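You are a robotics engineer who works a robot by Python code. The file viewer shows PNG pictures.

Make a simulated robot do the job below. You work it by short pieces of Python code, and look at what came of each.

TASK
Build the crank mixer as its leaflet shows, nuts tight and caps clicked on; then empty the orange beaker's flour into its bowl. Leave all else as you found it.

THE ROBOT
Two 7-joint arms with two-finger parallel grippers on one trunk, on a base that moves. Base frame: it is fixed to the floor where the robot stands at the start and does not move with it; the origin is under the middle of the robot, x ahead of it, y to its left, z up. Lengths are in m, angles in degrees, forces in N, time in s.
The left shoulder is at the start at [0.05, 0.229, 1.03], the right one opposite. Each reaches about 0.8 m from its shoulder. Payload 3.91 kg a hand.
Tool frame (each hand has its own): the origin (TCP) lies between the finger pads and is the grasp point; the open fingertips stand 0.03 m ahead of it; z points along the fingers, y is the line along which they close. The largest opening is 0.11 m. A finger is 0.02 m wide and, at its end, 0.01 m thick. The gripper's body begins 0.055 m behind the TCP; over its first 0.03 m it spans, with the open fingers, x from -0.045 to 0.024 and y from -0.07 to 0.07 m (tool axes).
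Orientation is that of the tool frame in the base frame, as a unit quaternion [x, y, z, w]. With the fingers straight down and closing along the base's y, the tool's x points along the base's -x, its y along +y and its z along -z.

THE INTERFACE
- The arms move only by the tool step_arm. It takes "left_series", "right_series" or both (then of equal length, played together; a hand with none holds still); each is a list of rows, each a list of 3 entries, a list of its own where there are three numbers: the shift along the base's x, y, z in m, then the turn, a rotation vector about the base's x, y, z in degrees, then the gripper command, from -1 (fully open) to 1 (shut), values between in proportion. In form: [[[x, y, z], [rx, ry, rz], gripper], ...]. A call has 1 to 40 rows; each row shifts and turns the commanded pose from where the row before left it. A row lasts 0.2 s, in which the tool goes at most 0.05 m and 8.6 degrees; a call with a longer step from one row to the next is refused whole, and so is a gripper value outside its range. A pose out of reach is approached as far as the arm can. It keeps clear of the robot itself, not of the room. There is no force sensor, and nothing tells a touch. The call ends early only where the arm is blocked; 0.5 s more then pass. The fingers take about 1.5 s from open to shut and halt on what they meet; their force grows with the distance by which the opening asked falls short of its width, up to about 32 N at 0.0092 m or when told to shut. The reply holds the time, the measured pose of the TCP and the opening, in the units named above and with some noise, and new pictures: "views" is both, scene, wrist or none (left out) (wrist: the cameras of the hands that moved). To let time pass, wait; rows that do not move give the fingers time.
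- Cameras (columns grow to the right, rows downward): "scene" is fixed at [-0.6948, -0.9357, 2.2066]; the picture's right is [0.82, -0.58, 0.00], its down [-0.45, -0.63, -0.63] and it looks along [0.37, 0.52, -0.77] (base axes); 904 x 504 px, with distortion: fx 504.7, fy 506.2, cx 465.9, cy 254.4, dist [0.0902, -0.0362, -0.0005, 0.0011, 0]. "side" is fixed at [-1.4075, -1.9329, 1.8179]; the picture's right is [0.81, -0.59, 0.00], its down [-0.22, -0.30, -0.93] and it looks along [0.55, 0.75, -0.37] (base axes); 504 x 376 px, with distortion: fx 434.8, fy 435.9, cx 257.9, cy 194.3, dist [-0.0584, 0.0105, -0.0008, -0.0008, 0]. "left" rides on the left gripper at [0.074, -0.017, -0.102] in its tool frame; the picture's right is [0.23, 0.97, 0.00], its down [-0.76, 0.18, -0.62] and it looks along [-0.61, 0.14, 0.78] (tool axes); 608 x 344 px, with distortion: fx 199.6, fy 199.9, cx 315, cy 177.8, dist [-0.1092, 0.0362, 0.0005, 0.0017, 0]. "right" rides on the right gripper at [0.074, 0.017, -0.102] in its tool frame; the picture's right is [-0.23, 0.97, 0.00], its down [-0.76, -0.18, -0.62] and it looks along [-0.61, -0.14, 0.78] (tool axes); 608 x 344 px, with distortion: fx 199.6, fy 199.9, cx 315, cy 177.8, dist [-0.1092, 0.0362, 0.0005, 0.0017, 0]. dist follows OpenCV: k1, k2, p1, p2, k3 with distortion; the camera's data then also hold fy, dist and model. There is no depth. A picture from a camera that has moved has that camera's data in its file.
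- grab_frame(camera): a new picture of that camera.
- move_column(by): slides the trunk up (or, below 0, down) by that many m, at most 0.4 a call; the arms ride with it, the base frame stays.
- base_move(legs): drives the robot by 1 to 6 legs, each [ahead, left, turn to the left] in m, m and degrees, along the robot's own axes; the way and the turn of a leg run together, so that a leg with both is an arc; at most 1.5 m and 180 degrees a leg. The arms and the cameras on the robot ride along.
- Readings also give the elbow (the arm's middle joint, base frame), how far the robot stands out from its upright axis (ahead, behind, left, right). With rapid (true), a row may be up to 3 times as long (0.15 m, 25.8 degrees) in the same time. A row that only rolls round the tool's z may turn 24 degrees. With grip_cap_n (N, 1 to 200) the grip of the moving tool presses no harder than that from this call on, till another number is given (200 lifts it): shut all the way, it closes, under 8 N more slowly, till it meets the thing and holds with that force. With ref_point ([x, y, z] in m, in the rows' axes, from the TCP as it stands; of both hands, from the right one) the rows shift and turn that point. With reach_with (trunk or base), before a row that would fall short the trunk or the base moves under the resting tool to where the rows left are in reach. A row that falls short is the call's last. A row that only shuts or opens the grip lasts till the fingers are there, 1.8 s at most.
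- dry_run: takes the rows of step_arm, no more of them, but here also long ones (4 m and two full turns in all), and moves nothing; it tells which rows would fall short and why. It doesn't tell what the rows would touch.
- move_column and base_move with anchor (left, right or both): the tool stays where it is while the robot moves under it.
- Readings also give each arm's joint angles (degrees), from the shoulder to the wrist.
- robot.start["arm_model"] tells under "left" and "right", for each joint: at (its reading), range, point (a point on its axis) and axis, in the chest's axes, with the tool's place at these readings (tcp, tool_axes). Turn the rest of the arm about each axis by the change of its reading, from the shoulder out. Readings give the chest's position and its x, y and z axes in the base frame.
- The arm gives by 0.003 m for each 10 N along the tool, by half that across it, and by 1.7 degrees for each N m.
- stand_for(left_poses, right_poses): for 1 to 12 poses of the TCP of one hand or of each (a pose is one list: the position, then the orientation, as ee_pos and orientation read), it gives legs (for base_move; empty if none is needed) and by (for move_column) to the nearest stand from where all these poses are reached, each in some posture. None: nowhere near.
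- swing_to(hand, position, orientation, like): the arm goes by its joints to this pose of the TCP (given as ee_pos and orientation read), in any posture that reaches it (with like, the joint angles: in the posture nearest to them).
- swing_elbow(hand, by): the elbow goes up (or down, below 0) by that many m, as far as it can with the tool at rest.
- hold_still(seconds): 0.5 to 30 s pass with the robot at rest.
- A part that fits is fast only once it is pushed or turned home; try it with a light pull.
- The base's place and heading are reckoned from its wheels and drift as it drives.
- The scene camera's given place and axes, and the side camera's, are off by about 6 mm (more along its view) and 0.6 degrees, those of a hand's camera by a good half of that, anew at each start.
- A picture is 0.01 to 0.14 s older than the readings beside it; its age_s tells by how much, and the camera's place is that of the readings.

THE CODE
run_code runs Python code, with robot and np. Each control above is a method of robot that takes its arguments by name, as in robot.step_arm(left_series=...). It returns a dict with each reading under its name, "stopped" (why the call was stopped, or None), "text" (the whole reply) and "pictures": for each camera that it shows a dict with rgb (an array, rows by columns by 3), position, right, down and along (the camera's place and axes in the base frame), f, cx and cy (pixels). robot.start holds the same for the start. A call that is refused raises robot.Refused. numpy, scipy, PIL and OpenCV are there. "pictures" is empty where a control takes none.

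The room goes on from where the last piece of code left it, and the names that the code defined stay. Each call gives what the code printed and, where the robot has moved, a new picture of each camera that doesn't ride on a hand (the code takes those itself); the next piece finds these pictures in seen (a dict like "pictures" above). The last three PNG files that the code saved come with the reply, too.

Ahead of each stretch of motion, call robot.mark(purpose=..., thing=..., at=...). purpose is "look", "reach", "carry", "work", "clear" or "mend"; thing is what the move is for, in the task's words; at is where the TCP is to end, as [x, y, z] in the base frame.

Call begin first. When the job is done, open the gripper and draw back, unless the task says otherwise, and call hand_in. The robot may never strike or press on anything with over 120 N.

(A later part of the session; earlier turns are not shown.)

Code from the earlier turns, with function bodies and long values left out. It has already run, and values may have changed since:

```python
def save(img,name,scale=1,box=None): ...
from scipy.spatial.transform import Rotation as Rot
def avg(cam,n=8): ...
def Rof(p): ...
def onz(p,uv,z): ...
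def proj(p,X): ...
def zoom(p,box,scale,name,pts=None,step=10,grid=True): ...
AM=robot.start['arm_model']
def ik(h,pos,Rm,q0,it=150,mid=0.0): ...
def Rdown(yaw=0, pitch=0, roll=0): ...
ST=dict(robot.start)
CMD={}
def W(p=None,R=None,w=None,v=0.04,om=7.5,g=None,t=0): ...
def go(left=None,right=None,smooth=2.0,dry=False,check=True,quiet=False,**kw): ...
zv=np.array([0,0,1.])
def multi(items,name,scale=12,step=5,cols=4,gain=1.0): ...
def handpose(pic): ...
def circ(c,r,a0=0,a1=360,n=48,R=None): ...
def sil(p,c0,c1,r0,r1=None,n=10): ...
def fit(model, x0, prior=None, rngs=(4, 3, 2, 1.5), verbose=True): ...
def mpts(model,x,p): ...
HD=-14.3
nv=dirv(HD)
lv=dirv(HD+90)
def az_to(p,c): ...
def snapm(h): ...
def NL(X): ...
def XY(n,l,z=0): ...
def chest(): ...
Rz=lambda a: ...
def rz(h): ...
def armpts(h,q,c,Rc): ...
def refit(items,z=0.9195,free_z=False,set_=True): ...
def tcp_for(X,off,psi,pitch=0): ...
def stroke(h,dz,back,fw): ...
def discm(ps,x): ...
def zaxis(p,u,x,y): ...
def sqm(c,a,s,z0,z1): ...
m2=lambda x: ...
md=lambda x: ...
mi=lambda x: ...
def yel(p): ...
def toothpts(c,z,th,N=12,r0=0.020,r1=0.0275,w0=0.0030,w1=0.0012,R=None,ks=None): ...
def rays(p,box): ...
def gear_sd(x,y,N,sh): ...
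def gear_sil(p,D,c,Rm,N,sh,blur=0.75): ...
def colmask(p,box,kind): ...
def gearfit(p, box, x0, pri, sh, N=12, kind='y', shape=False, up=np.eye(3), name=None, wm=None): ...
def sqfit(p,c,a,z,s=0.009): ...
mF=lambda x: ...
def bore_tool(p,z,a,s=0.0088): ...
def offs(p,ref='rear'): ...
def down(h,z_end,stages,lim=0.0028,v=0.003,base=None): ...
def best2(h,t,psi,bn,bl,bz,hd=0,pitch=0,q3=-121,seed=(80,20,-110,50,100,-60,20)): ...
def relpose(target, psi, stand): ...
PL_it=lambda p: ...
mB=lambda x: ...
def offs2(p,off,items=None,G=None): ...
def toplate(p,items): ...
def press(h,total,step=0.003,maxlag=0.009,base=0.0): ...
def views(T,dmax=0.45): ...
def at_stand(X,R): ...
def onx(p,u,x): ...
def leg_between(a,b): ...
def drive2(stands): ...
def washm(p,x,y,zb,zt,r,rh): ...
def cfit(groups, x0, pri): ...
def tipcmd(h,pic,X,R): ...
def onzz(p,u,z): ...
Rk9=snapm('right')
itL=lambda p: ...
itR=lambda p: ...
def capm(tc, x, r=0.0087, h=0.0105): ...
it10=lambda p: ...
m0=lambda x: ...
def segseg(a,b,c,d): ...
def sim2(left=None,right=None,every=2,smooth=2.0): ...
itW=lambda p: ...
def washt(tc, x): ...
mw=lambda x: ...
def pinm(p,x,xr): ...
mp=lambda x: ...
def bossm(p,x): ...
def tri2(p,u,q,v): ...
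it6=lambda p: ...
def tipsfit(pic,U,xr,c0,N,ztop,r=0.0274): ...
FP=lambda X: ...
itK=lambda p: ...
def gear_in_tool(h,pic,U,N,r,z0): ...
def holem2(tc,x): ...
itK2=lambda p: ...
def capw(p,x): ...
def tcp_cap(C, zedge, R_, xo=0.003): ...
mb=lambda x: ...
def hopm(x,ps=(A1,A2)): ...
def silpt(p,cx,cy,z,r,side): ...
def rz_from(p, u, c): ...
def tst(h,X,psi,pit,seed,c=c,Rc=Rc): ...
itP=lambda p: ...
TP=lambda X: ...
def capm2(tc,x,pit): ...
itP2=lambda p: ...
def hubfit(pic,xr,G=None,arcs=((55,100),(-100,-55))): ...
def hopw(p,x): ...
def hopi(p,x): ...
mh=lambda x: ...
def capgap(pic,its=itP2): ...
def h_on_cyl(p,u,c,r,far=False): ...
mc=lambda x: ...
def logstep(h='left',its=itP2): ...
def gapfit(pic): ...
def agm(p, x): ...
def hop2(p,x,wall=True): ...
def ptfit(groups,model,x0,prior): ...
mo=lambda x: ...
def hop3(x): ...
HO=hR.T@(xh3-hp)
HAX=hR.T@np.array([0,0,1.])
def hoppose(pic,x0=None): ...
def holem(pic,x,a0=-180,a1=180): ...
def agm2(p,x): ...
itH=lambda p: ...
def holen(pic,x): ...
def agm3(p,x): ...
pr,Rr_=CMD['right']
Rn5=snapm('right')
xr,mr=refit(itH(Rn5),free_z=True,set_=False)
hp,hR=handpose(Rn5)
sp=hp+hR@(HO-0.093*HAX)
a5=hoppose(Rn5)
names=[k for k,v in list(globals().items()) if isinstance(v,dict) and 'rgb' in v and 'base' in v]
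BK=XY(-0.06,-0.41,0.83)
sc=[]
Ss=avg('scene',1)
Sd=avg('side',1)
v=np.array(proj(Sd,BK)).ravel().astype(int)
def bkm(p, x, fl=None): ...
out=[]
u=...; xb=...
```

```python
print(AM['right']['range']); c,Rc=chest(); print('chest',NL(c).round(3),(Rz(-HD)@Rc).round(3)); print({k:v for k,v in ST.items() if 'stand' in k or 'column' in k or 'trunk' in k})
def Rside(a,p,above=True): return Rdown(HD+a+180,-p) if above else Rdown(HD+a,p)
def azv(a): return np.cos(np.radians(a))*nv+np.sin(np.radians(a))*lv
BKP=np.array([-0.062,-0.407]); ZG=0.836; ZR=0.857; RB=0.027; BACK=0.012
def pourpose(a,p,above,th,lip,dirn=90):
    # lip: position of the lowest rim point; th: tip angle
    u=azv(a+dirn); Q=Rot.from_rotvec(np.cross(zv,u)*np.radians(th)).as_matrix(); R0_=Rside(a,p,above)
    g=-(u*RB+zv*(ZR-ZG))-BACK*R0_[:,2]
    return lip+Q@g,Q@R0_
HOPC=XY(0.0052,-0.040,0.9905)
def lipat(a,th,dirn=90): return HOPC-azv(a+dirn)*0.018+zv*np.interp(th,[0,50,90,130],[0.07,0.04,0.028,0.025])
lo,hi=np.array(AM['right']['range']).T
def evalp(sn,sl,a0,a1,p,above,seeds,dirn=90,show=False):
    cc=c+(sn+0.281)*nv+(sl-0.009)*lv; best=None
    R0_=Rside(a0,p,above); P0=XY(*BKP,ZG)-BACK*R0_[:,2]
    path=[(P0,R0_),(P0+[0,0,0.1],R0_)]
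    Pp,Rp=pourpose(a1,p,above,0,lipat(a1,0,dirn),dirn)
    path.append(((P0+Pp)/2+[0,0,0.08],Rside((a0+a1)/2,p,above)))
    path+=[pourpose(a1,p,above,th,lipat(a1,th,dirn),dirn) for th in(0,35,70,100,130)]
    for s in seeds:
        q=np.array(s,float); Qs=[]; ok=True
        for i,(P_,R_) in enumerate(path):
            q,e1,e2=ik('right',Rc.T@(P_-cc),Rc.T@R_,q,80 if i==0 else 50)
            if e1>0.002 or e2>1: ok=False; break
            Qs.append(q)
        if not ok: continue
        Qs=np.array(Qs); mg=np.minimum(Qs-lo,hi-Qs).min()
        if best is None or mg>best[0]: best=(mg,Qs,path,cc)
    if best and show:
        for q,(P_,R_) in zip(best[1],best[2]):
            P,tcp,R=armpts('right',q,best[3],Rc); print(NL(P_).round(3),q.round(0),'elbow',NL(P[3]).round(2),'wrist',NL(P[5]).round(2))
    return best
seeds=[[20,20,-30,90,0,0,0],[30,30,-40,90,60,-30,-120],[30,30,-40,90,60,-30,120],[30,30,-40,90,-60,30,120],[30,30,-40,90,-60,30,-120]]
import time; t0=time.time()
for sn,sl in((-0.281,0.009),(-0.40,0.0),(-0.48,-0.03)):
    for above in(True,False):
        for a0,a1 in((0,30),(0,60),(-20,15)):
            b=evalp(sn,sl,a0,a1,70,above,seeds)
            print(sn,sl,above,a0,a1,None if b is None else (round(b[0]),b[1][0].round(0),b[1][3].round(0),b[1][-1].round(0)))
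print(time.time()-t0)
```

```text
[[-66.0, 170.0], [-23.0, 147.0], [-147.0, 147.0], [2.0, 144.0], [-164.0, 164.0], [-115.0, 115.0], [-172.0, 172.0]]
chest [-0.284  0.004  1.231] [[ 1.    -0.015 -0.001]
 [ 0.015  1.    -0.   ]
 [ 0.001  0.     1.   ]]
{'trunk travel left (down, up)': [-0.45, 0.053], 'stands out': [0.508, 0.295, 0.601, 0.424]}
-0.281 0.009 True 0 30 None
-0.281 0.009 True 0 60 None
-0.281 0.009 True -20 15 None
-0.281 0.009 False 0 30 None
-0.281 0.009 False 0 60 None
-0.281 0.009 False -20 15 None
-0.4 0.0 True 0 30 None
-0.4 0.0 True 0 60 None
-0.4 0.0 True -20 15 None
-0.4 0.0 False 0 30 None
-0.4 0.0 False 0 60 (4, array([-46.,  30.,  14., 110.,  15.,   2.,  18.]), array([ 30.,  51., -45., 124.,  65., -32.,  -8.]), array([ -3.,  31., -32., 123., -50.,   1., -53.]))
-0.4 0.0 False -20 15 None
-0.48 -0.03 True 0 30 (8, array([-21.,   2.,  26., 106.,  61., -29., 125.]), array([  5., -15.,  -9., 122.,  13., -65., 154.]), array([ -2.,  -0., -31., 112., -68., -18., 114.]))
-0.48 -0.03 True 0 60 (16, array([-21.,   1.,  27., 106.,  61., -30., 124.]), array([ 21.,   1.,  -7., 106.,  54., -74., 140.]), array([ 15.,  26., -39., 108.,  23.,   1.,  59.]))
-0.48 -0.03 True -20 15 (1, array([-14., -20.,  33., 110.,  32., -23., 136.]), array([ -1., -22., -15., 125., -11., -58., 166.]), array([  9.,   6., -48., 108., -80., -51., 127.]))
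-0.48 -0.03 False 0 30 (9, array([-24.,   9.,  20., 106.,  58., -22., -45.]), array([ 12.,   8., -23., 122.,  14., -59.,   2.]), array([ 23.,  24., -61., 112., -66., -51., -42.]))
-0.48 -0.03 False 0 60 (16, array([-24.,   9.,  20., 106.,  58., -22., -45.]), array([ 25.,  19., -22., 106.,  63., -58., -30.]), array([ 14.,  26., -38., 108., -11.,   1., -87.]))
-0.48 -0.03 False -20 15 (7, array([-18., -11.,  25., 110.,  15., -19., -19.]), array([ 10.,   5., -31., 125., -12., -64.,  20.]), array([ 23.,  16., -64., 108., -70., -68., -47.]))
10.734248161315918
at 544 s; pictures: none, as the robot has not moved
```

```python
sd=[[-21,1,27,106,61,-30,124]]
for sn,sl in((-0.48,0.009),(-0.52,0.009),(-0.56,0.009),(-0.52,-0.05)):
    for a0,a1,pp in((0,50,72),(5,65,72),(10,80,72)):
        b=evalp(sn,sl,a0,a1,pp,True,sd)
        print(sn,sl,a0,a1,None if b is None else (round(b[0]),b[1][0].round(0),b[1][3].round(0),b[1][-1].round(0)))
# agitator in the left hand
def agm4(p,x,Rr=None):
    Rr=np.eye(3) if Rr is None else Rr
    a=az_to(p,[x[0],x[1],0]); c_=np.array(x[:3]); up=Rr[:,2]*0.012
    return [(p,circ(c_,x[3],a-45,a+45,16,Rr)),(p,circ(c_+up,x[3],a+170,a+190,5,Rr)),(p,circ(c_+up,x[3],a+75,a+120,10,Rr)),(p,circ(c_+up,x[3],a-120,a-75,10,Rr))]
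Lo5=snapm('left'); hp,hR=handpose(Lo5)
mo=lambda x:[(Lo5,circ(x[:3],x[3],0,360,720)),(Lo5,circ(x[:3]+[0,0,x[4]],x[3],0,360,720))]
zoom(Lo5,(255,70,380,185),9,'l.png')
```

```text
-0.48 0.009 0 50 (16, array([-20.,   5.,  30., 101.,  74., -31., 115.]), array([ 14.,  -0.,  -0., 113.,  49., -72., 141.]), array([  6.,  23., -29., 114.,  11.,  -4.,  64.]))
-0.48 0.009 5 65 (21, array([-20.,  10.,  29.,  99.,  81., -33., 111.]), array([ 22.,  10.,  -6., 102.,  68., -73., 134.]), array([  7.,  19., -19., 107., 102., -26., -23.]))
-0.48 0.009 10 80 (27, array([-20.,  12.,  30.,  97.,  87., -38., 106.]), array([ 33.,  18., -17.,  89.,  88., -74., 124.]), array([ 12.,  10.,  -9.,  98., 104., -53., -25.]))
-0.52 0.009 0 50 (21, array([-12.,   5.,  30.,  97.,  68., -32., 118.]), array([ 21.,  -0.,  -0., 104.,  49., -70., 139.]), array([ 13.,  23., -31., 106.,  16.,  -3.,  63.]))
-0.52 0.009 5 65 (28, array([-13.,  10.,  28.,  94.,  76., -34., 114.]), array([ 29.,   9.,  -6.,  92.,  69., -72., 130.]), array([ 13.,  13., -16.,  99., 101., -32., -25.]))
-0.52 0.009 10 80 (31, array([-13.,  14.,  27.,  92.,  83., -37., 109.]), array([ 39.,  15., -17.,  77.,  88., -76., 118.]), array([ 19.,   8.,  -8.,  88., 104., -56., -27.]))
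-0.56 0.009 0 50 (21, array([ -4.,   5.,  30.,  91.,  63., -33., 118.]), array([ 27.,  -0.,   0.,  94.,  50., -68., 136.]), array([ 21.,  23., -34.,  97.,  22.,  -0.,  60.]))
-0.56 0.009 5 65 (28, array([ -6.,  10.,  27.,  89.,  71., -35., 115.]), array([ 36.,   7.,  -6.,  80.,  70., -72., 125.]), array([ 19.,   9., -13.,  89., 101., -36., -28.]))
-0.56 0.009 10 80 (29, array([ -6.,  15.,  25.,  86.,  79., -37., 110.]), array([ 47.,  12., -15.,  63.,  87., -78., 112.]), array([ 26.,   6.,  -7.,  77., 104., -58., -31.]))
-0.52 -0.05 0 50 (15, array([-14.,  -2.,  25., 102.,  58., -29., 122.]), array([ 21.,  -5.,  -7., 103.,  42., -66., 142.]), array([ 15.,  13., -34., 103.,  -3.,  -6.,  74.]))
-0.52 -0.05 5 65 (20, array([-15.,   3.,  24., 101.,  65., -31., 119.]), array([ 30.,   3., -10.,  91.,  62., -69., 133.]), array([ 37.,  32., -60.,  97.,  57.,  11.,  41.]))
-0.52 -0.05 10 80 (25, array([-15.,   8.,  22.,  99.,  73., -33., 115.]), array([ 40.,   7., -17.,  76.,  80., -74., 121.]), array([ 21.,   6., -17.,  87., 103., -47., -28.]))
snap 298 left pose-cmd mm [0.8 0.7 1. ] [-0.27 -0.25  0.26]
at 544 s; pictures: l.png
```

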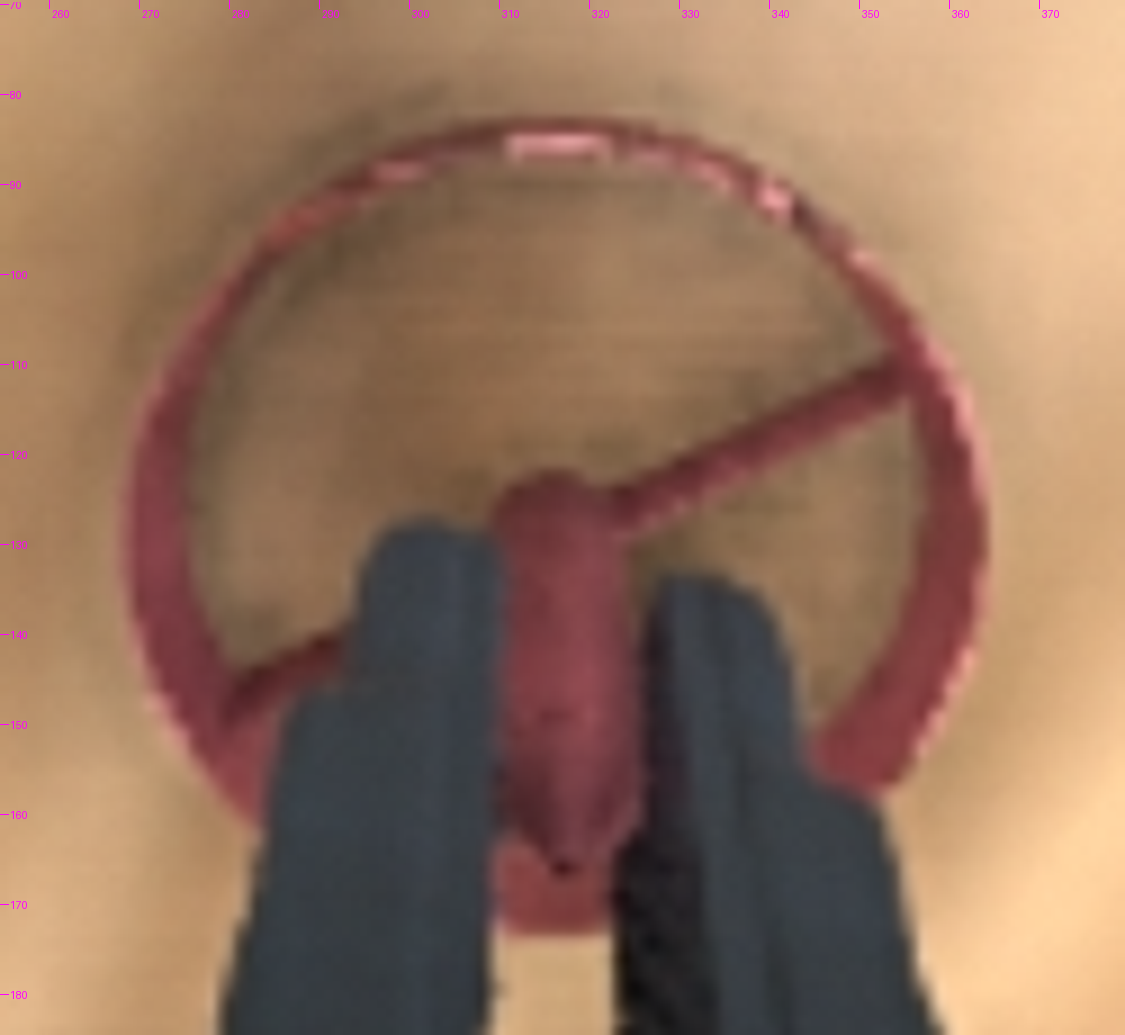

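```python
x0=np.r_[hp[:2],0.8015,0.037,0.012]
xg,e=ptfit([np.array([(316,82.7),(296,87.2),(336,86.2)]),np.array([(268,131),(364.6,130),(316,173.4),(271.2,146.5),(361.3,146),(279.5,158.5),(355,155)])],mo,x0,np.array([.004,.004,.0007,.002,.002]))
AO=hR.T@(xg[:3]-hp); AAX=hR.T@zv; print(xg.round(4),e,'ring bottom centre in tool',AO.round(4),AAX.round(3))
bar=onz(Lo5,np.array([(356,110.5),(279,148)],float),0.806); print('bar az',np.degrees(np.arctan2(*(bar[1]-bar[0])[:2][::-1]))-HD)
pr,Rr_=CMD['right']; pl,Rl_=CMD['left']
RS=Rside(10,72)
def midR(Ra,Rb,s): return Rot.from_rotvec(Rot.from_matrix(Rb@Ra.T).as_rotvec()*s).as_matrix()@Ra
wr=[W(p=pr+[0,0,0.055],v=0.02),W(p=XY(0.07,-0.17,1.06),R=Rdown(HD+85,0),v=0.035),W(p=XY(0.12,-0.27,1.02),R=Rdown(HD+140,-35),v=0.035),W(p=XY(0.13,-0.36,0.95),R=RS,v=0.035)]
RA2=Rz(-50)@Rl_
wl=[W(p=pl+[0,0,0.07],v=0.02),W(p=XY(0.10,0.35,1.08),R=Rz(-15)@Rl_,v=0.04),W(p=XY(0.005,-0.04,1.075),R=RA2,v=0.04)]
sim2(wl,wr,2)
```

```text
[0.9021 0.0744 0.8015 0.0382 0.0099] 0.4089200774636059 ring bottom centre in tool [-0.0002  0.0001  0.0517] [ 0.003  0.001 -1.   ]
bar az 50.93263838149379
0 L [0.158 0.563 0.852] [  72.   65. -101.   60.  -82.   62.  -88.] R [ 0.003 -0.043  1.   ] [  93.   30. -103.  137.   72.  -74.   66.] d 0.377 leaf 0.82 0.23 0.0 0.0
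2 L [0.158 0.563 0.872] [ 67.  67. -90.  62. -88.  68. -86.] R [ 0.003 -0.043  1.019] [ 92.  31. -98. 138.  75. -78.  64.] d 0.375 leaf 0.82 0.23 0.0 0.0
4 L [0.158 0.562 0.91 ] [ 68.  70. -85.  67. -91.  74. -85.] R [ 0.007 -0.05   1.052] [ 97.  33. -95. 138.  84. -78.  59.] d 0.382 leaf 0.82 0.24 0.0 0.0
6 L [0.147 0.521 0.953] [ 71.  75. -82.  81. -93.  79. -78.] R [ 0.028 -0.09   1.057] [ 98.  42. -95. 135.  90. -80.  35.] d 0.426 leaf 0.82 0.23 0.0 0.0
8 L [0.13  0.46  0.998] [ 75.  78. -80.  97. -94.  86. -69.] R [ 0.051 -0.134  1.059] [ 98.  48. -95. 131.  94. -84.  10.] d 0.458 leaf 0.82 0.23 0.0 0.0
10 L [0.113 0.399 1.043] [ 82.  77. -80. 108. -91.  93. -62.] R [ 0.071 -0.173  1.058] [ 99.  52. -97. 128.  94. -88. -11.] d 0.458 leaf 0.82 0.24 0.0 0.0
12 L [0.097 0.335 1.077] [ 91.  73. -84. 117. -86.  96. -53.] R [ 0.083 -0.197  1.049] [ 101.   52. -101.  128.   87.  -91.  -23.] d 0.432 leaf 0.82 0.24 0.0 0.0
14 L [0.078 0.261 1.079] [ 98.  65. -91. 124. -84.  93. -44.] R [ 0.095 -0.219  1.04 ] [ 101.   53. -105.  130.   78.  -93.  -34.] d 0.361 leaf 0.76 0.24 0.0 0.0
16 L [0.06  0.186 1.078] [102.  52. -96. 128. -81.  89. -36.] R [ 0.106 -0.242  1.031] [ 100.   55. -107.  132.   67.  -95.  -46.] d 0.297 leaf 0.69 0.24 0.0 0.0
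18 L [0.042 0.11  1.077] [105.  37. -98. 127. -79.  84. -29.] R [ 0.117 -0.264  1.022] [  95.   59. -107.  134.   54.  -95.  -59.] d 0.241 leaf 0.61 0.23 0.0 0.0
20 L [0.023 0.035 1.076] [107.  21. -98. 122. -77.  80. -26.] R [ 0.122 -0.286  1.008] [  82.   68. -101.  138.   34.  -90.  -71.] d 0.202 leaf 0.54 0.22 0.0 0.0
22 L [ 0.007 -0.03   1.075] [108.   8. -98. 115. -76.  78. -26.] R [ 0.124 -0.307  0.991] [ 64.  78. -93. 140.  12. -75. -79.] d 0.191 leaf 0.48 0.2 0.0 0.0
24 L [ 0.005 -0.04   1.075] [108.   6. -98. 113. -75.  77. -26.] R [ 0.126 -0.328  0.975] [ 48.  86. -87. 136. -10. -56. -76.] d 0.229 leaf 0.47 0.17 0.0 0.0
26 L [ 0.005 -0.04   1.075] [109.   6. -98. 113. -75.  77. -26.] R [ 0.129 -0.349  0.958] [ 35.  90. -83. 127. -41. -41. -58.] d 0.229 leaf 0.47 0.14 0.0 0.0
28 L [ 0.005 -0.04   1.075] [109.   6. -98. 113. -75.  77. -26.] R [ 0.13 -0.36  0.95] [ 28.  90. -79. 122. -60. -38. -45.] d 0.229 leaf 0.47 0.12 0.0 0.0
at 544 s; pictures: none, as the robot has not moved
```

```python
wr=[W(p=pr+[0,0,0.052],v=0.02),W(p=XY(0.05,-0.20,1.05),R=Rdown(HD+28,8),v=0.04),W(p=XY(0.06,-0.37,1.0),R=Rdown(HD-5,-5),v=0.035)]
RA2=Rz(-51)@Rl_
wl=[W(p=pl+[0,0,0.07],v=0.02),W(p=XY(0.10,0.35,1.08),R=Rz(-15)@Rl_,v=0.04),W(p=XY(0.005,-0.04,1.072),R=RA2,v=0.04)]
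sim2(wl,wr,2)
```

```text
0 L [0.158 0.563 0.852] [  72.   65. -101.   60.  -82.   62.  -88.] R [ 0.003 -0.043  1.   ] [  93.   30. -103.  137.   72.  -74.   66.] d 0.377 leaf 0.82 0.23 0.0 0.0
2 L [0.158 0.563 0.872] [ 67.  67. -90.  62. -88.  68. -86.] R [ 0.003 -0.043  1.02 ] [ 92.  31. -98. 138.  75. -78.  64.] d 0.375 leaf 0.82 0.23 0.0 0.0
4 L [0.158 0.562 0.91 ] [ 68.  70. -85.  67. -91.  74. -85.] R [ 0.008 -0.06   1.05 ] [ 97.  35. -95. 139.  83. -79.  62.] d 0.388 leaf 0.82 0.24 0.0 0.0
6 L [0.147 0.521 0.953] [ 71.  75. -82.  81. -93.  79. -78.] R [ 0.029 -0.13   1.051] [ 96.  51. -95. 140.  85. -81.  55.] d 0.453 leaf 0.82 0.23 0.0 0.0
8 L [0.13  0.46  0.998] [ 75.  78. -80.  97. -94.  86. -69.] R [ 0.049 -0.204  1.047] [ 93.  66. -92. 138.  86. -84.  46.] d 0.458 leaf 0.82 0.25 0.0 0.0
10 L [0.113 0.399 1.043] [ 82.  77. -80. 108. -91.  93. -62.] R [ 0.054 -0.271  1.029] [ 87.  76. -90. 133.  87. -86.  44.] d 0.458 leaf 0.82 0.23 0.0 0.0
12 L [0.097 0.335 1.077] [ 91.  73. -84. 117. -86.  96. -53.] R [ 0.058 -0.337  1.01 ] [ 80.  82. -86. 125.  88. -88.  42.] d 0.458 leaf 0.82 0.16 0.0 0.0
14 L [0.078 0.261 1.078] [ 97.  65. -91. 124. -84.  93. -44.] R [ 0.06 -0.37  1.  ] [ 75.  84. -82. 119.  88. -88.  41.] d 0.458 leaf 0.76 0.13 0.0 0.0
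16 L [0.06  0.186 1.077] [102.  52. -96. 128. -82.  89. -36.] R [ 0.06 -0.37  1.  ] [ 72.  84. -79. 119.  88. -88.  41.] d 0.432 leaf 0.69 0.13 0.0 0.0
18 L [0.042 0.11  1.075] [105.  37. -98. 127. -80.  84. -29.] R [ 0.06 -0.37  1.  ] [ 70.  84. -77. 119.  88. -89.  41.] d 0.360 leaf 0.61 0.13 0.0 0.0
20 L [0.023 0.035 1.074] [106.  21. -98. 122. -78.  80. -26.] R [ 0.06 -0.37  1.  ] [ 68.  84. -75. 119.  88. -89.  41.] d 0.292 leaf 0.54 0.13 0.0 0.0
22 L [ 0.007 -0.03   1.072] [107.   8. -98. 115. -76.  78. -27.] R [ 0.06 -0.37  1.  ] [ 67.  84. -74. 119.  88. -89.  41.] d 0.236 leaf 0.48 0.13 0.0 0.0
23 L [ 0.005 -0.04   1.072] [108.   6. -98. 114. -76.  78. -27.] R [ 0.06 -0.37  1.  ] [ 67.  84. -74. 119.  88. -89.  41.] d 0.229 leaf 0.47 0.13 0.0 0.0
at 544 s; pictures: none, as the robot has not moved
```

```python
pr,Rr_=CMD['right']; pl,Rl_=CMD['left']
robot.mark(purpose='clear',thing='hopper',at=[float(v) for v in XY(0.06,-0.37,1.0)])
go(right=[W(p=pr+[0,0,0.003],w=0.104,t=1),W(t=3)],smooth=0.2,check=False)
assert ST['right_grip_width']>0.098
pr,Rr_=CMD['right']
wr=[W(p=pr+[0,0,0.05],v=0.02),W(p=XY(0.05,-0.20,1.05),R=Rdown(HD+28,8),v=0.04),W(p=XY(0.06,-0.37,1.0),R=Rdown(HD-5,-5),v=0.035,w=0.085)]
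wl=[W(p=pl+[0,0,0.07],v=0.02),W(p=XY(0.10,0.35,1.08),R=Rz(-15)@Rl_,v=0.04),W(p=XY(0.005,-0.04,1.068),R=RA2,v=0.04)]
robot.mark(purpose='carry',thing='agitator',at=[float(v) for v in XY(0.005,-0.04,1.01)])
go(left=wl,right=wr)
Lp1=snapm('left'); Rp1=snapm('right')
save(Lp1['rgb'],'l.png',2.2); save(Rp1['rgb'],'r.png',2.2)
```

```text
right at [ 0.613  -0.4799  0.9991] meas-cmd mm [ 1.7  0.1 -4. ] rot [-0.9 -0.2 -0.2] w 0.1039 q [  96.   28. -107.  137.   72.  -71.   67.] t 545.1
left at [ 0.6166 -0.4784  1.0662] meas-cmd mm [ 2.6 -0.7 -1.8] rot [-0.4  0.3  0.4] w 0.0114 q [104.   6. -97. 114. -79.  80. -26.] t 550.2
right at [ 0.5911 -0.8124  0.9935] meas-cmd mm [-0.5 -0.9 -6.5] rot [-0.6  0.4  0. ] w 0.0854 q [  99.   84. -109.  119.   89.  -85.   42.] t 550.2
snap 299 left pose-cmd mm [ 1.8 -0.6 -1.6] [-0.4   0.29  0.45]
snap 300 right pose-cmd mm [-0.3  0.2 -6.6] [-0.59  0.5  -0.16]
at 550 s; pictures: scene, side, l.png, r.png
```

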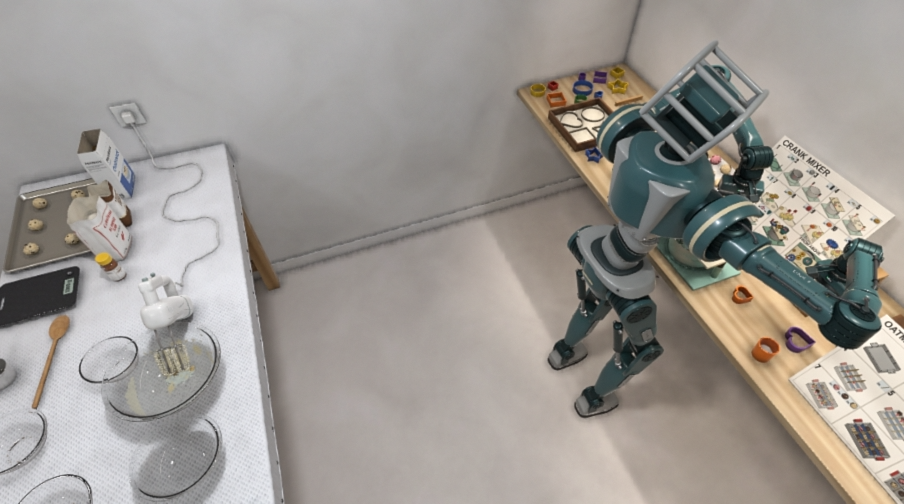

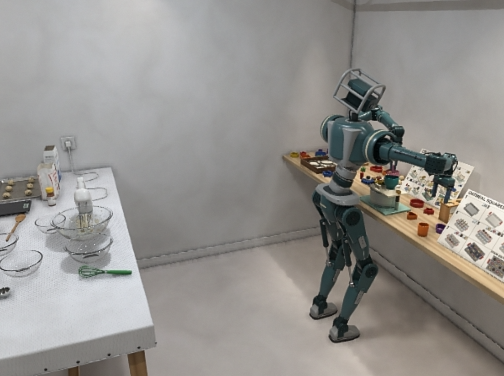

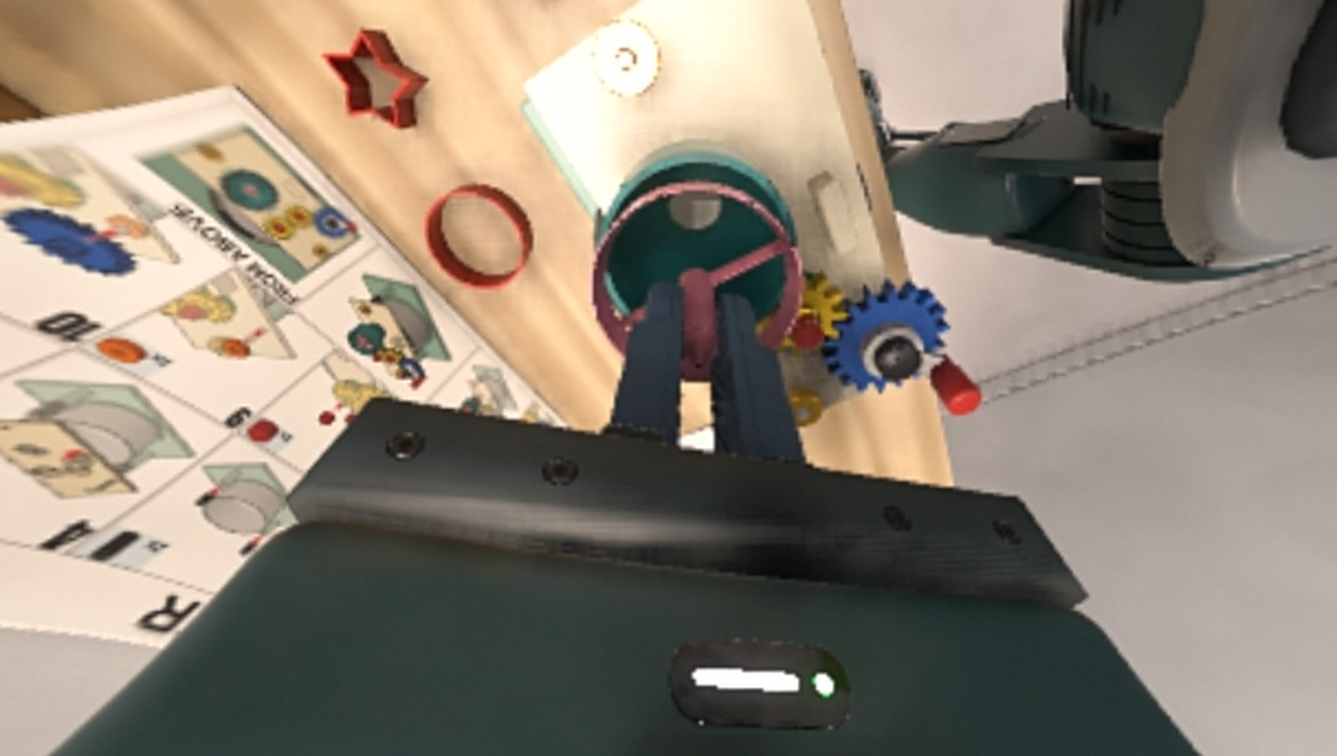

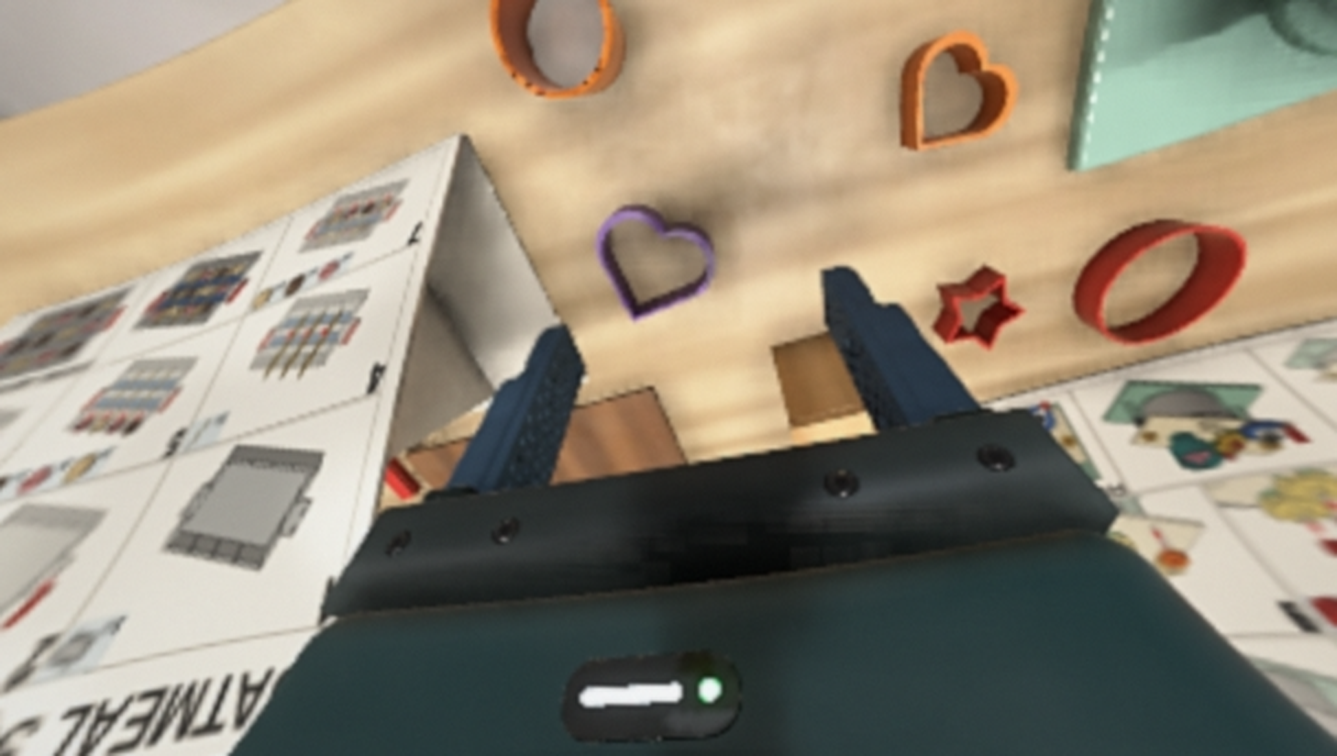

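```python
def hopL(pic,x):
    a=az_to(pic,[x[0],x[1],0])
    return [(pic,circ(x[:3],0.0383,a-45,a+45,16)),(pic,circ(x[:3],0.0414,a-55,a+55,18)),(pic,circ(x[:3],0.0383,a+95,a+120,6)),(pic,circ(x[:3],0.0383,a-120,a-95,6))]
def agoff(pic,x0=None,zs=0.002):
    x=fit(lambda x:hopL(pic,x),HOPC if x0 is None else x0,[.003,.003,zs],(2.5,2,1.5,1.2))
    hp,hR=handpose(pic); g=hp+hR@AO; ax=hR@AAX
    print('hopper',NL(x).round(4),'ring-hopper mm',((NL(g)-NL(x))*1000).round(1),'tilt',np.degrees([ax@nv,ax@lv]).round(1))
    return x,g-x
xhl,dd=agoff(Lp1)
hp,hR=handpose(Lp1); Rr=Rot.align_vectors([hR@AAX],[zv])[0].as_matrix()
ring=np.vstack([proj(Lp1,circ(hp+hR@AO,0.0382,-180,180,24,Rr))])
zoom(Lp1,(255,55,380,185),9,'l.png',np.vstack([mpts(lambda x:hopL(Lp1,x),xhl,Lp1)]))
multi([(Lo5,(255,70,380,185)),(Lp1,(255,70,380,185))],'a.png',scale=6,step=10,cols=2)
```

```text
fit [ 0.6131 -0.4792  0.9935] sd mm [0.12 0.12 0.61] n 44 med px 0.18
hopper [ 0.0045 -0.0416  0.9935] ring-hopper mm [ 2.1  1.5 21.3] tilt [0.2 0.1]
at 550 s; pictures: l.png, a.png
```

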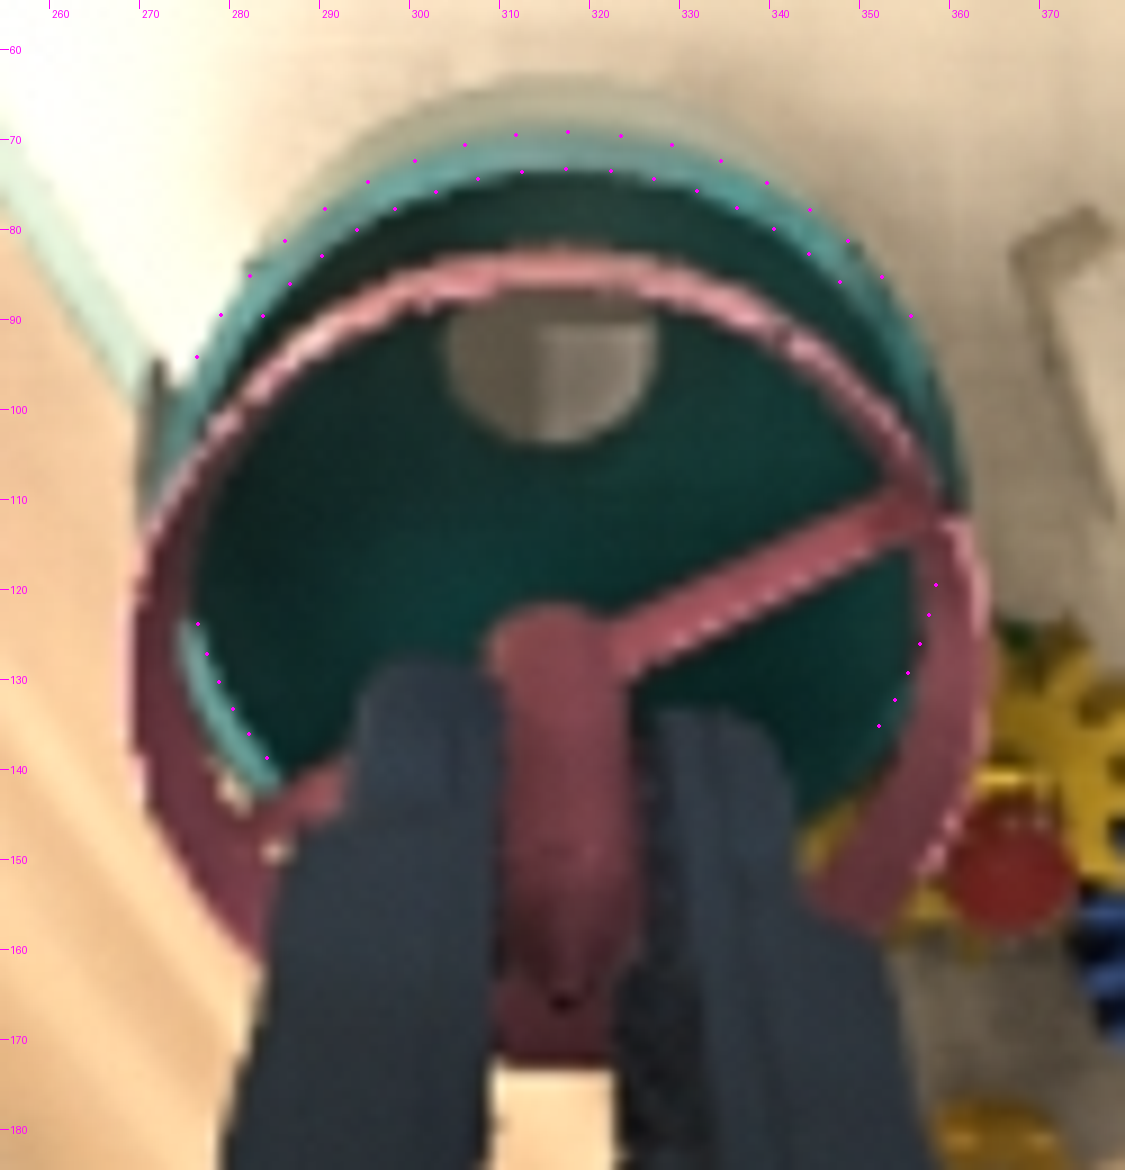

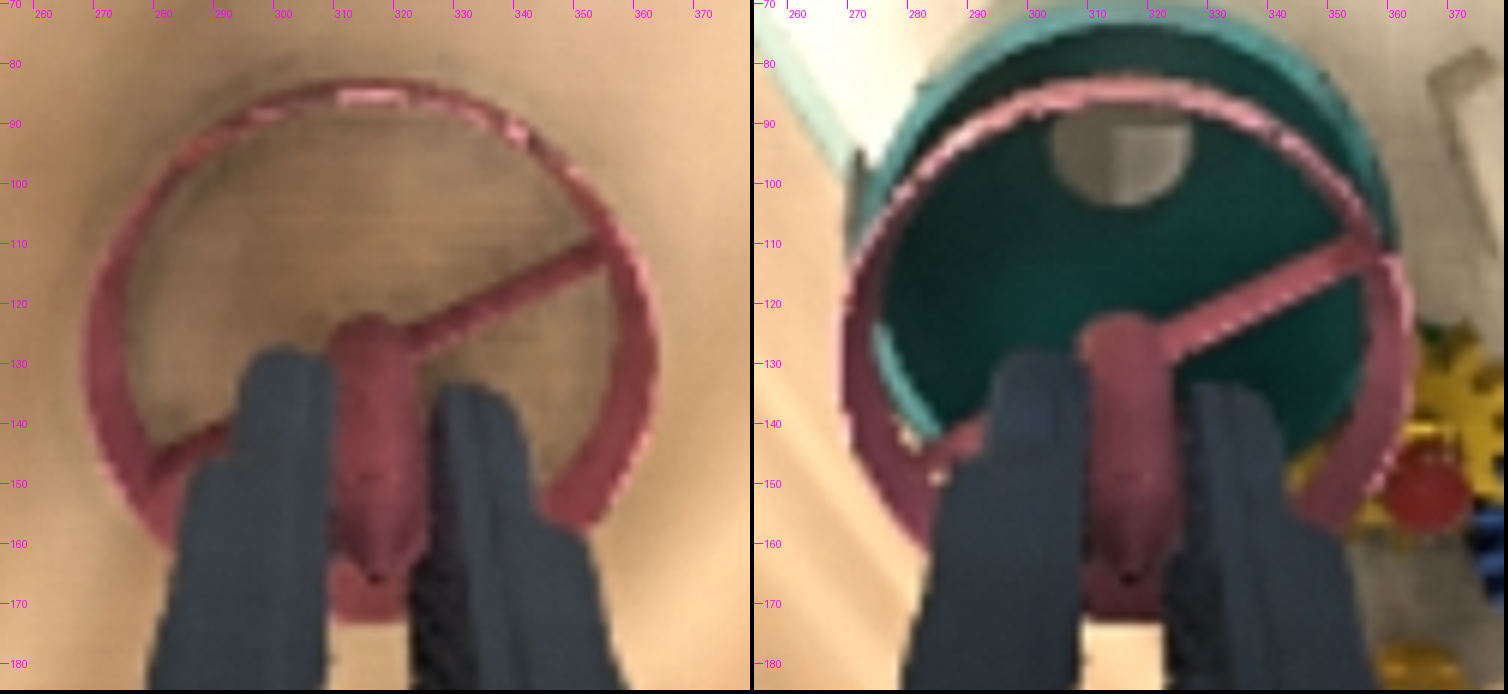

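```python
camL=np.array([0.074,-0.017,-0.102]); AO=camL+(AO-camL)*0.985
hp,hR=handpose(Lp1); dd=hp+hR@AO-xhl; print((dd@nv*1000).round(1),(dd@lv*1000).round(1),dd[2])
pl,Rl_=CMD['left']
go(left=[W(p=pl-np.r_[dd[:2]*0.8,dd[2]-0.004],v=0.006)],smooth=1.5)
Lp2=snapm('left')
hp,hR=handpose(Lp2)
def hopL(pic,x):
    a=az_to(pic,[x[0],x[1],0])
    return [(pic,circ(x[:3],0.0414,a-60,a+60,20)),(pic,circ(x[:3]-[0,0,0.035],0.0414,a-35,a+35,12))]
xhl2,dd=agoff(Lp2,xhl,0.0005)
zoom(Lp2,(255,55,380,185),9,'l.png',np.vstack([mpts(lambda x:hopL(Lp2,x),xhl2,Lp2)]))
```

```text
1.6 0.5 0.023562701459530322
left at [ 0.6149 -0.4763  1.0479] meas-cmd mm [ 2.3  1.5 -0.5] rot [-0.4  0.3  0.4] w 0.0114 q [102.   6. -99. 114. -81.  78. -25.] t 551.6
snap 301 left pose-cmd mm [ 2.5  0.8 -1. ] [-0.41  0.28  0.39]
fit [ 0.6137 -0.4794  0.9933] sd mm [0.14 0.12 0.48] n 29 med px 0.18
hopper [ 0.0051 -0.0417  0.9933] ring-hopper mm [0.1 1.7 4.8] tilt [0.2 0.1]
at 552 s; pictures: scene, side, l.png
```

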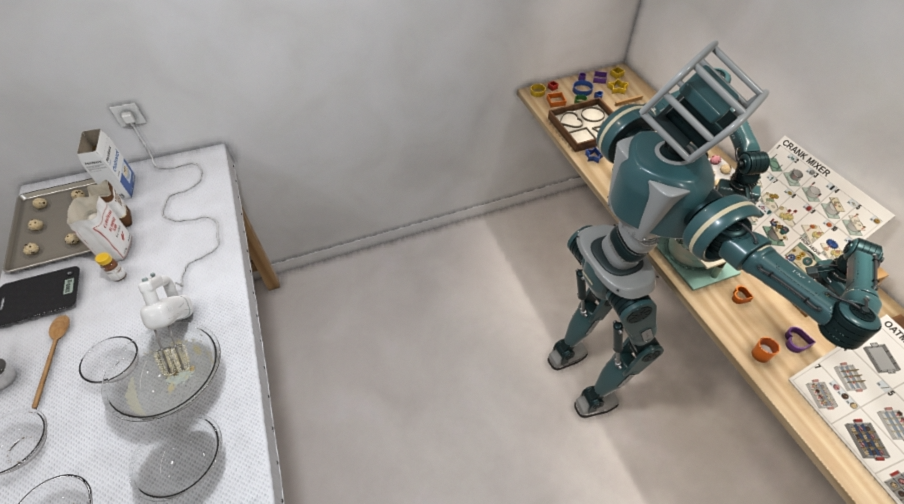

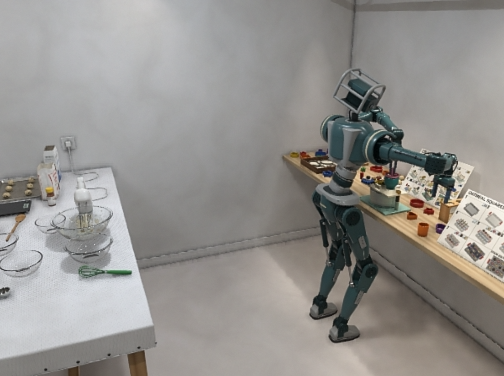

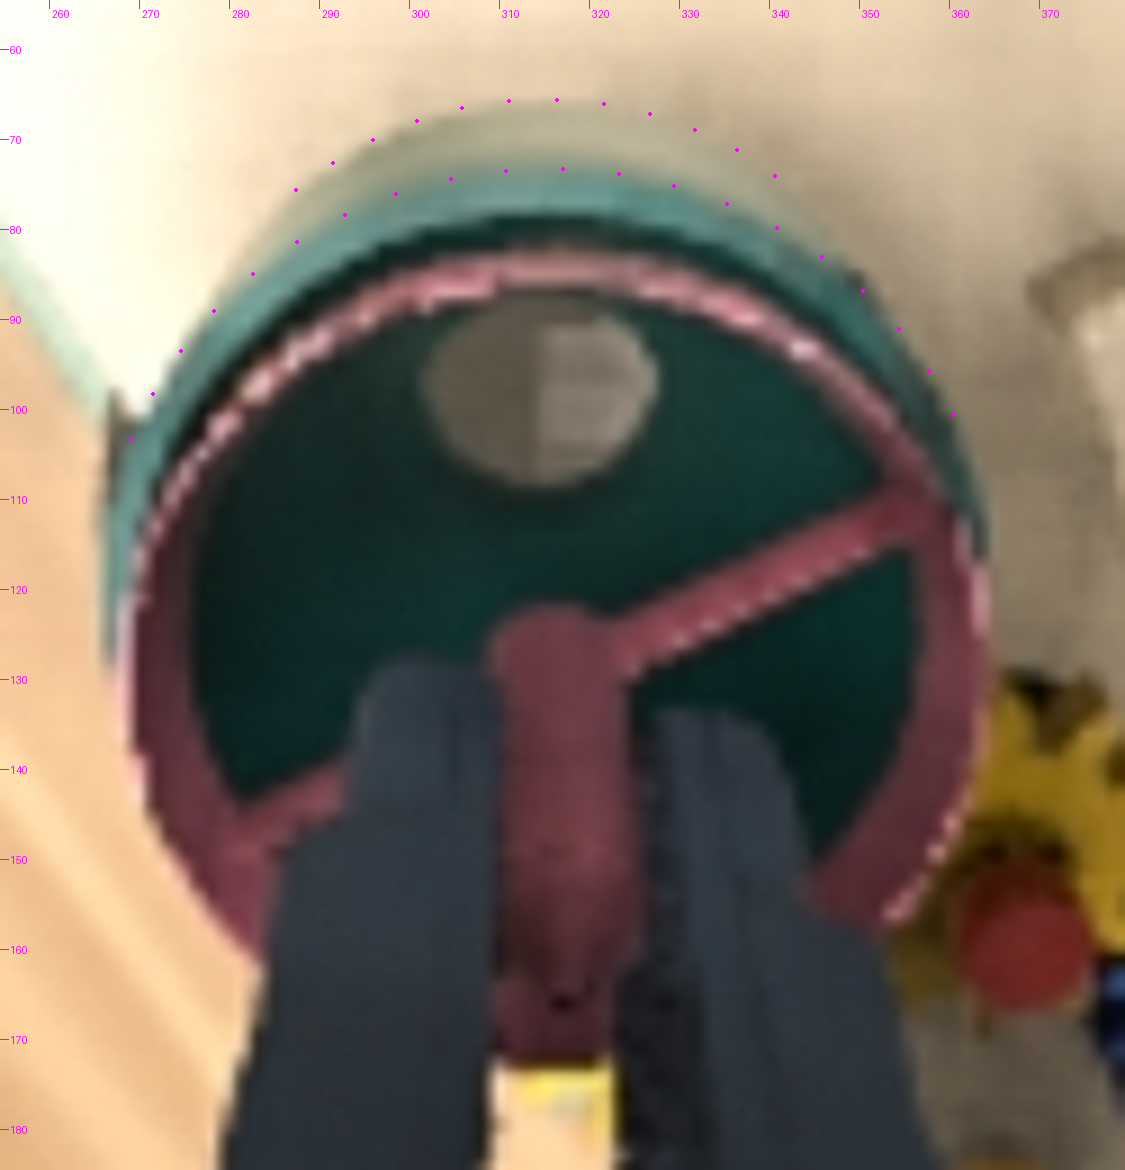

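```python
pl,Rl_=CMD['left']
go(left=[W(p=pl-np.r_[dd[:2]*0.85,0.003],t=2)],smooth=1)
Lp3=snapm('left')
def hopL(pic,x):
    a=az_to(pic,[x[0],x[1],0])
    return [(pic,circ(x[:3],0.0414,a-78,a+78,26)),(pic,circ(x[:3]-[0,0,0.035],0.0414,a-35,a+35,12))]
xhl3,dd=agoff(Lp3,xhl2,0.0005)
zoom(Lp3,(255,55,380,185),9,'l.png',np.vstack([mpts(lambda x:hopL(Lp3,x),xhl3,Lp3)]))
```

```text
left at [ 0.6121 -0.4775  1.0445] meas-cmd mm [-0.1  1.7 -0.9] rot [-0.4  0.3  0.4] w 0.0114 q [102.   6. -99. 114. -82.  78. -25.] t 552.7
snap 302 left pose-cmd mm [ 1.   1.6 -0.8] [-0.34  0.31  0.44]
fit [ 0.6137 -0.4787  0.9933] sd mm [0.12 0.11 0.45] n 32 med px 0.18
hopper [ 0.0049 -0.041   0.9933] ring-hopper mm [-1.5 -0.   2. ] tilt [0.3 0. ]
at 553 s; pictures: scene, side, l.png
```

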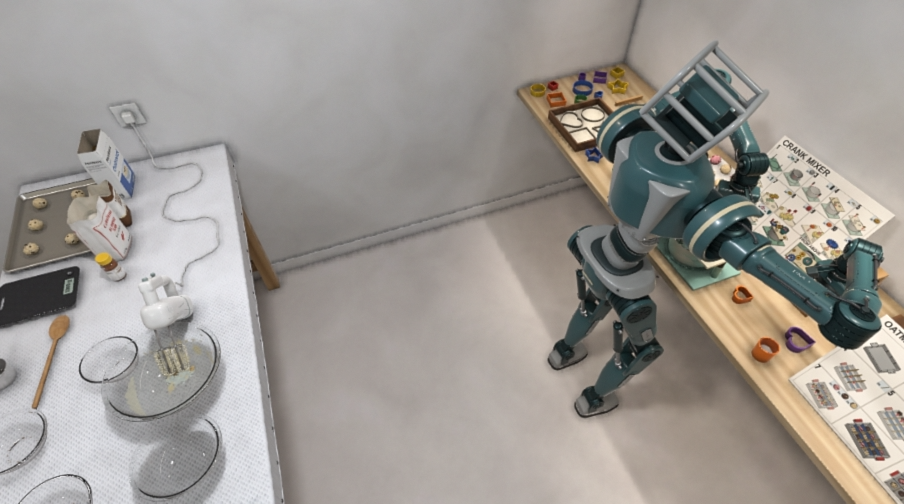

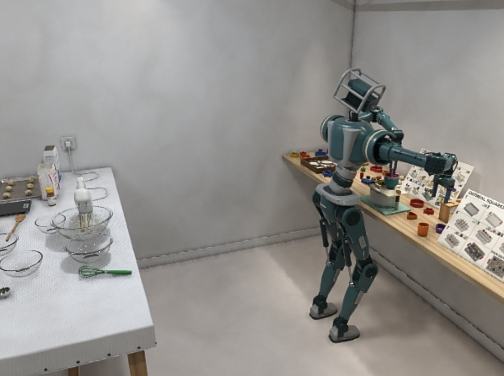

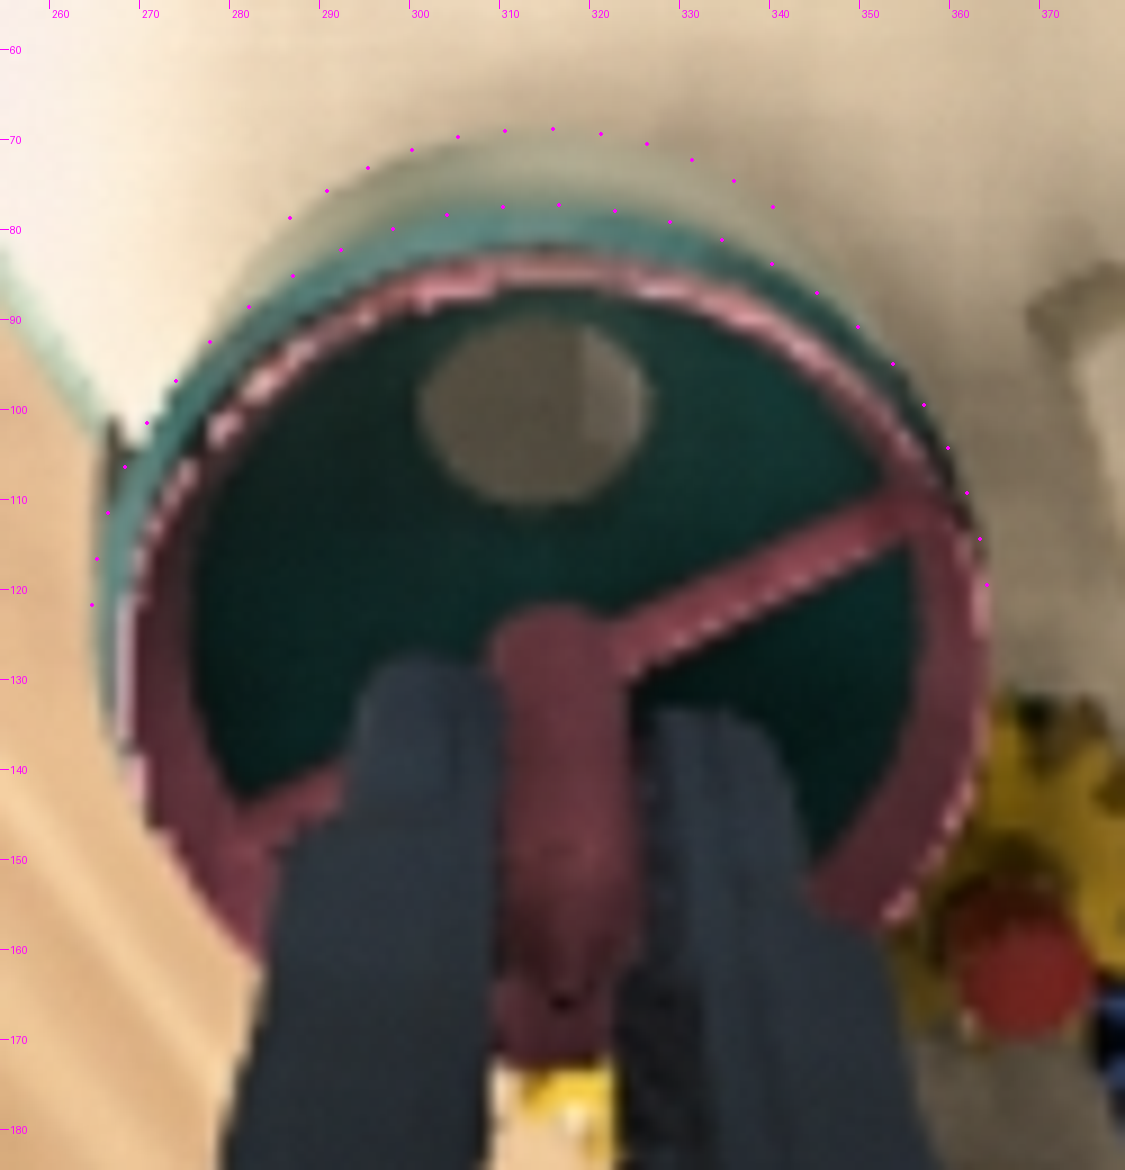

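```python
pl,Rl_=CMD['left']
go(left=[W(p=pl+0.0011*nv+[0,0,-0.0008],t=1)],smooth=0.5,check=False)
Lp4=snapm('left')
xhl4,dd=agoff(Lp4,xhl3,0.0005)
zoom(Lp4,(255,55,380,185),9,'l.png',np.vstack([mpts(lambda x:hopL(Lp4,x),xhl4,Lp4)]))
```

```text
left at [ 0.6145 -0.4784  1.0456] meas-cmd mm [1.2 1.1 1. ] rot [-0.4  0.3  0.5] w 0.0114 q [102.   6. -99. 114. -82.  78. -25.] t 553.3
snap 303 left pose-cmd mm [1.5 0.6 0.7] [-0.38  0.34  0.48]
fit [ 0.6134 -0.4796  0.9932] sd mm [0.11 0.11 0.45] n 34 med px 0.17
hopper [ 0.0049 -0.042   0.9932] ring-hopper mm [0.4 0.1 2.7] tilt [0.3 0.1]
at 553 s; pictures: scene, side, l.png
```

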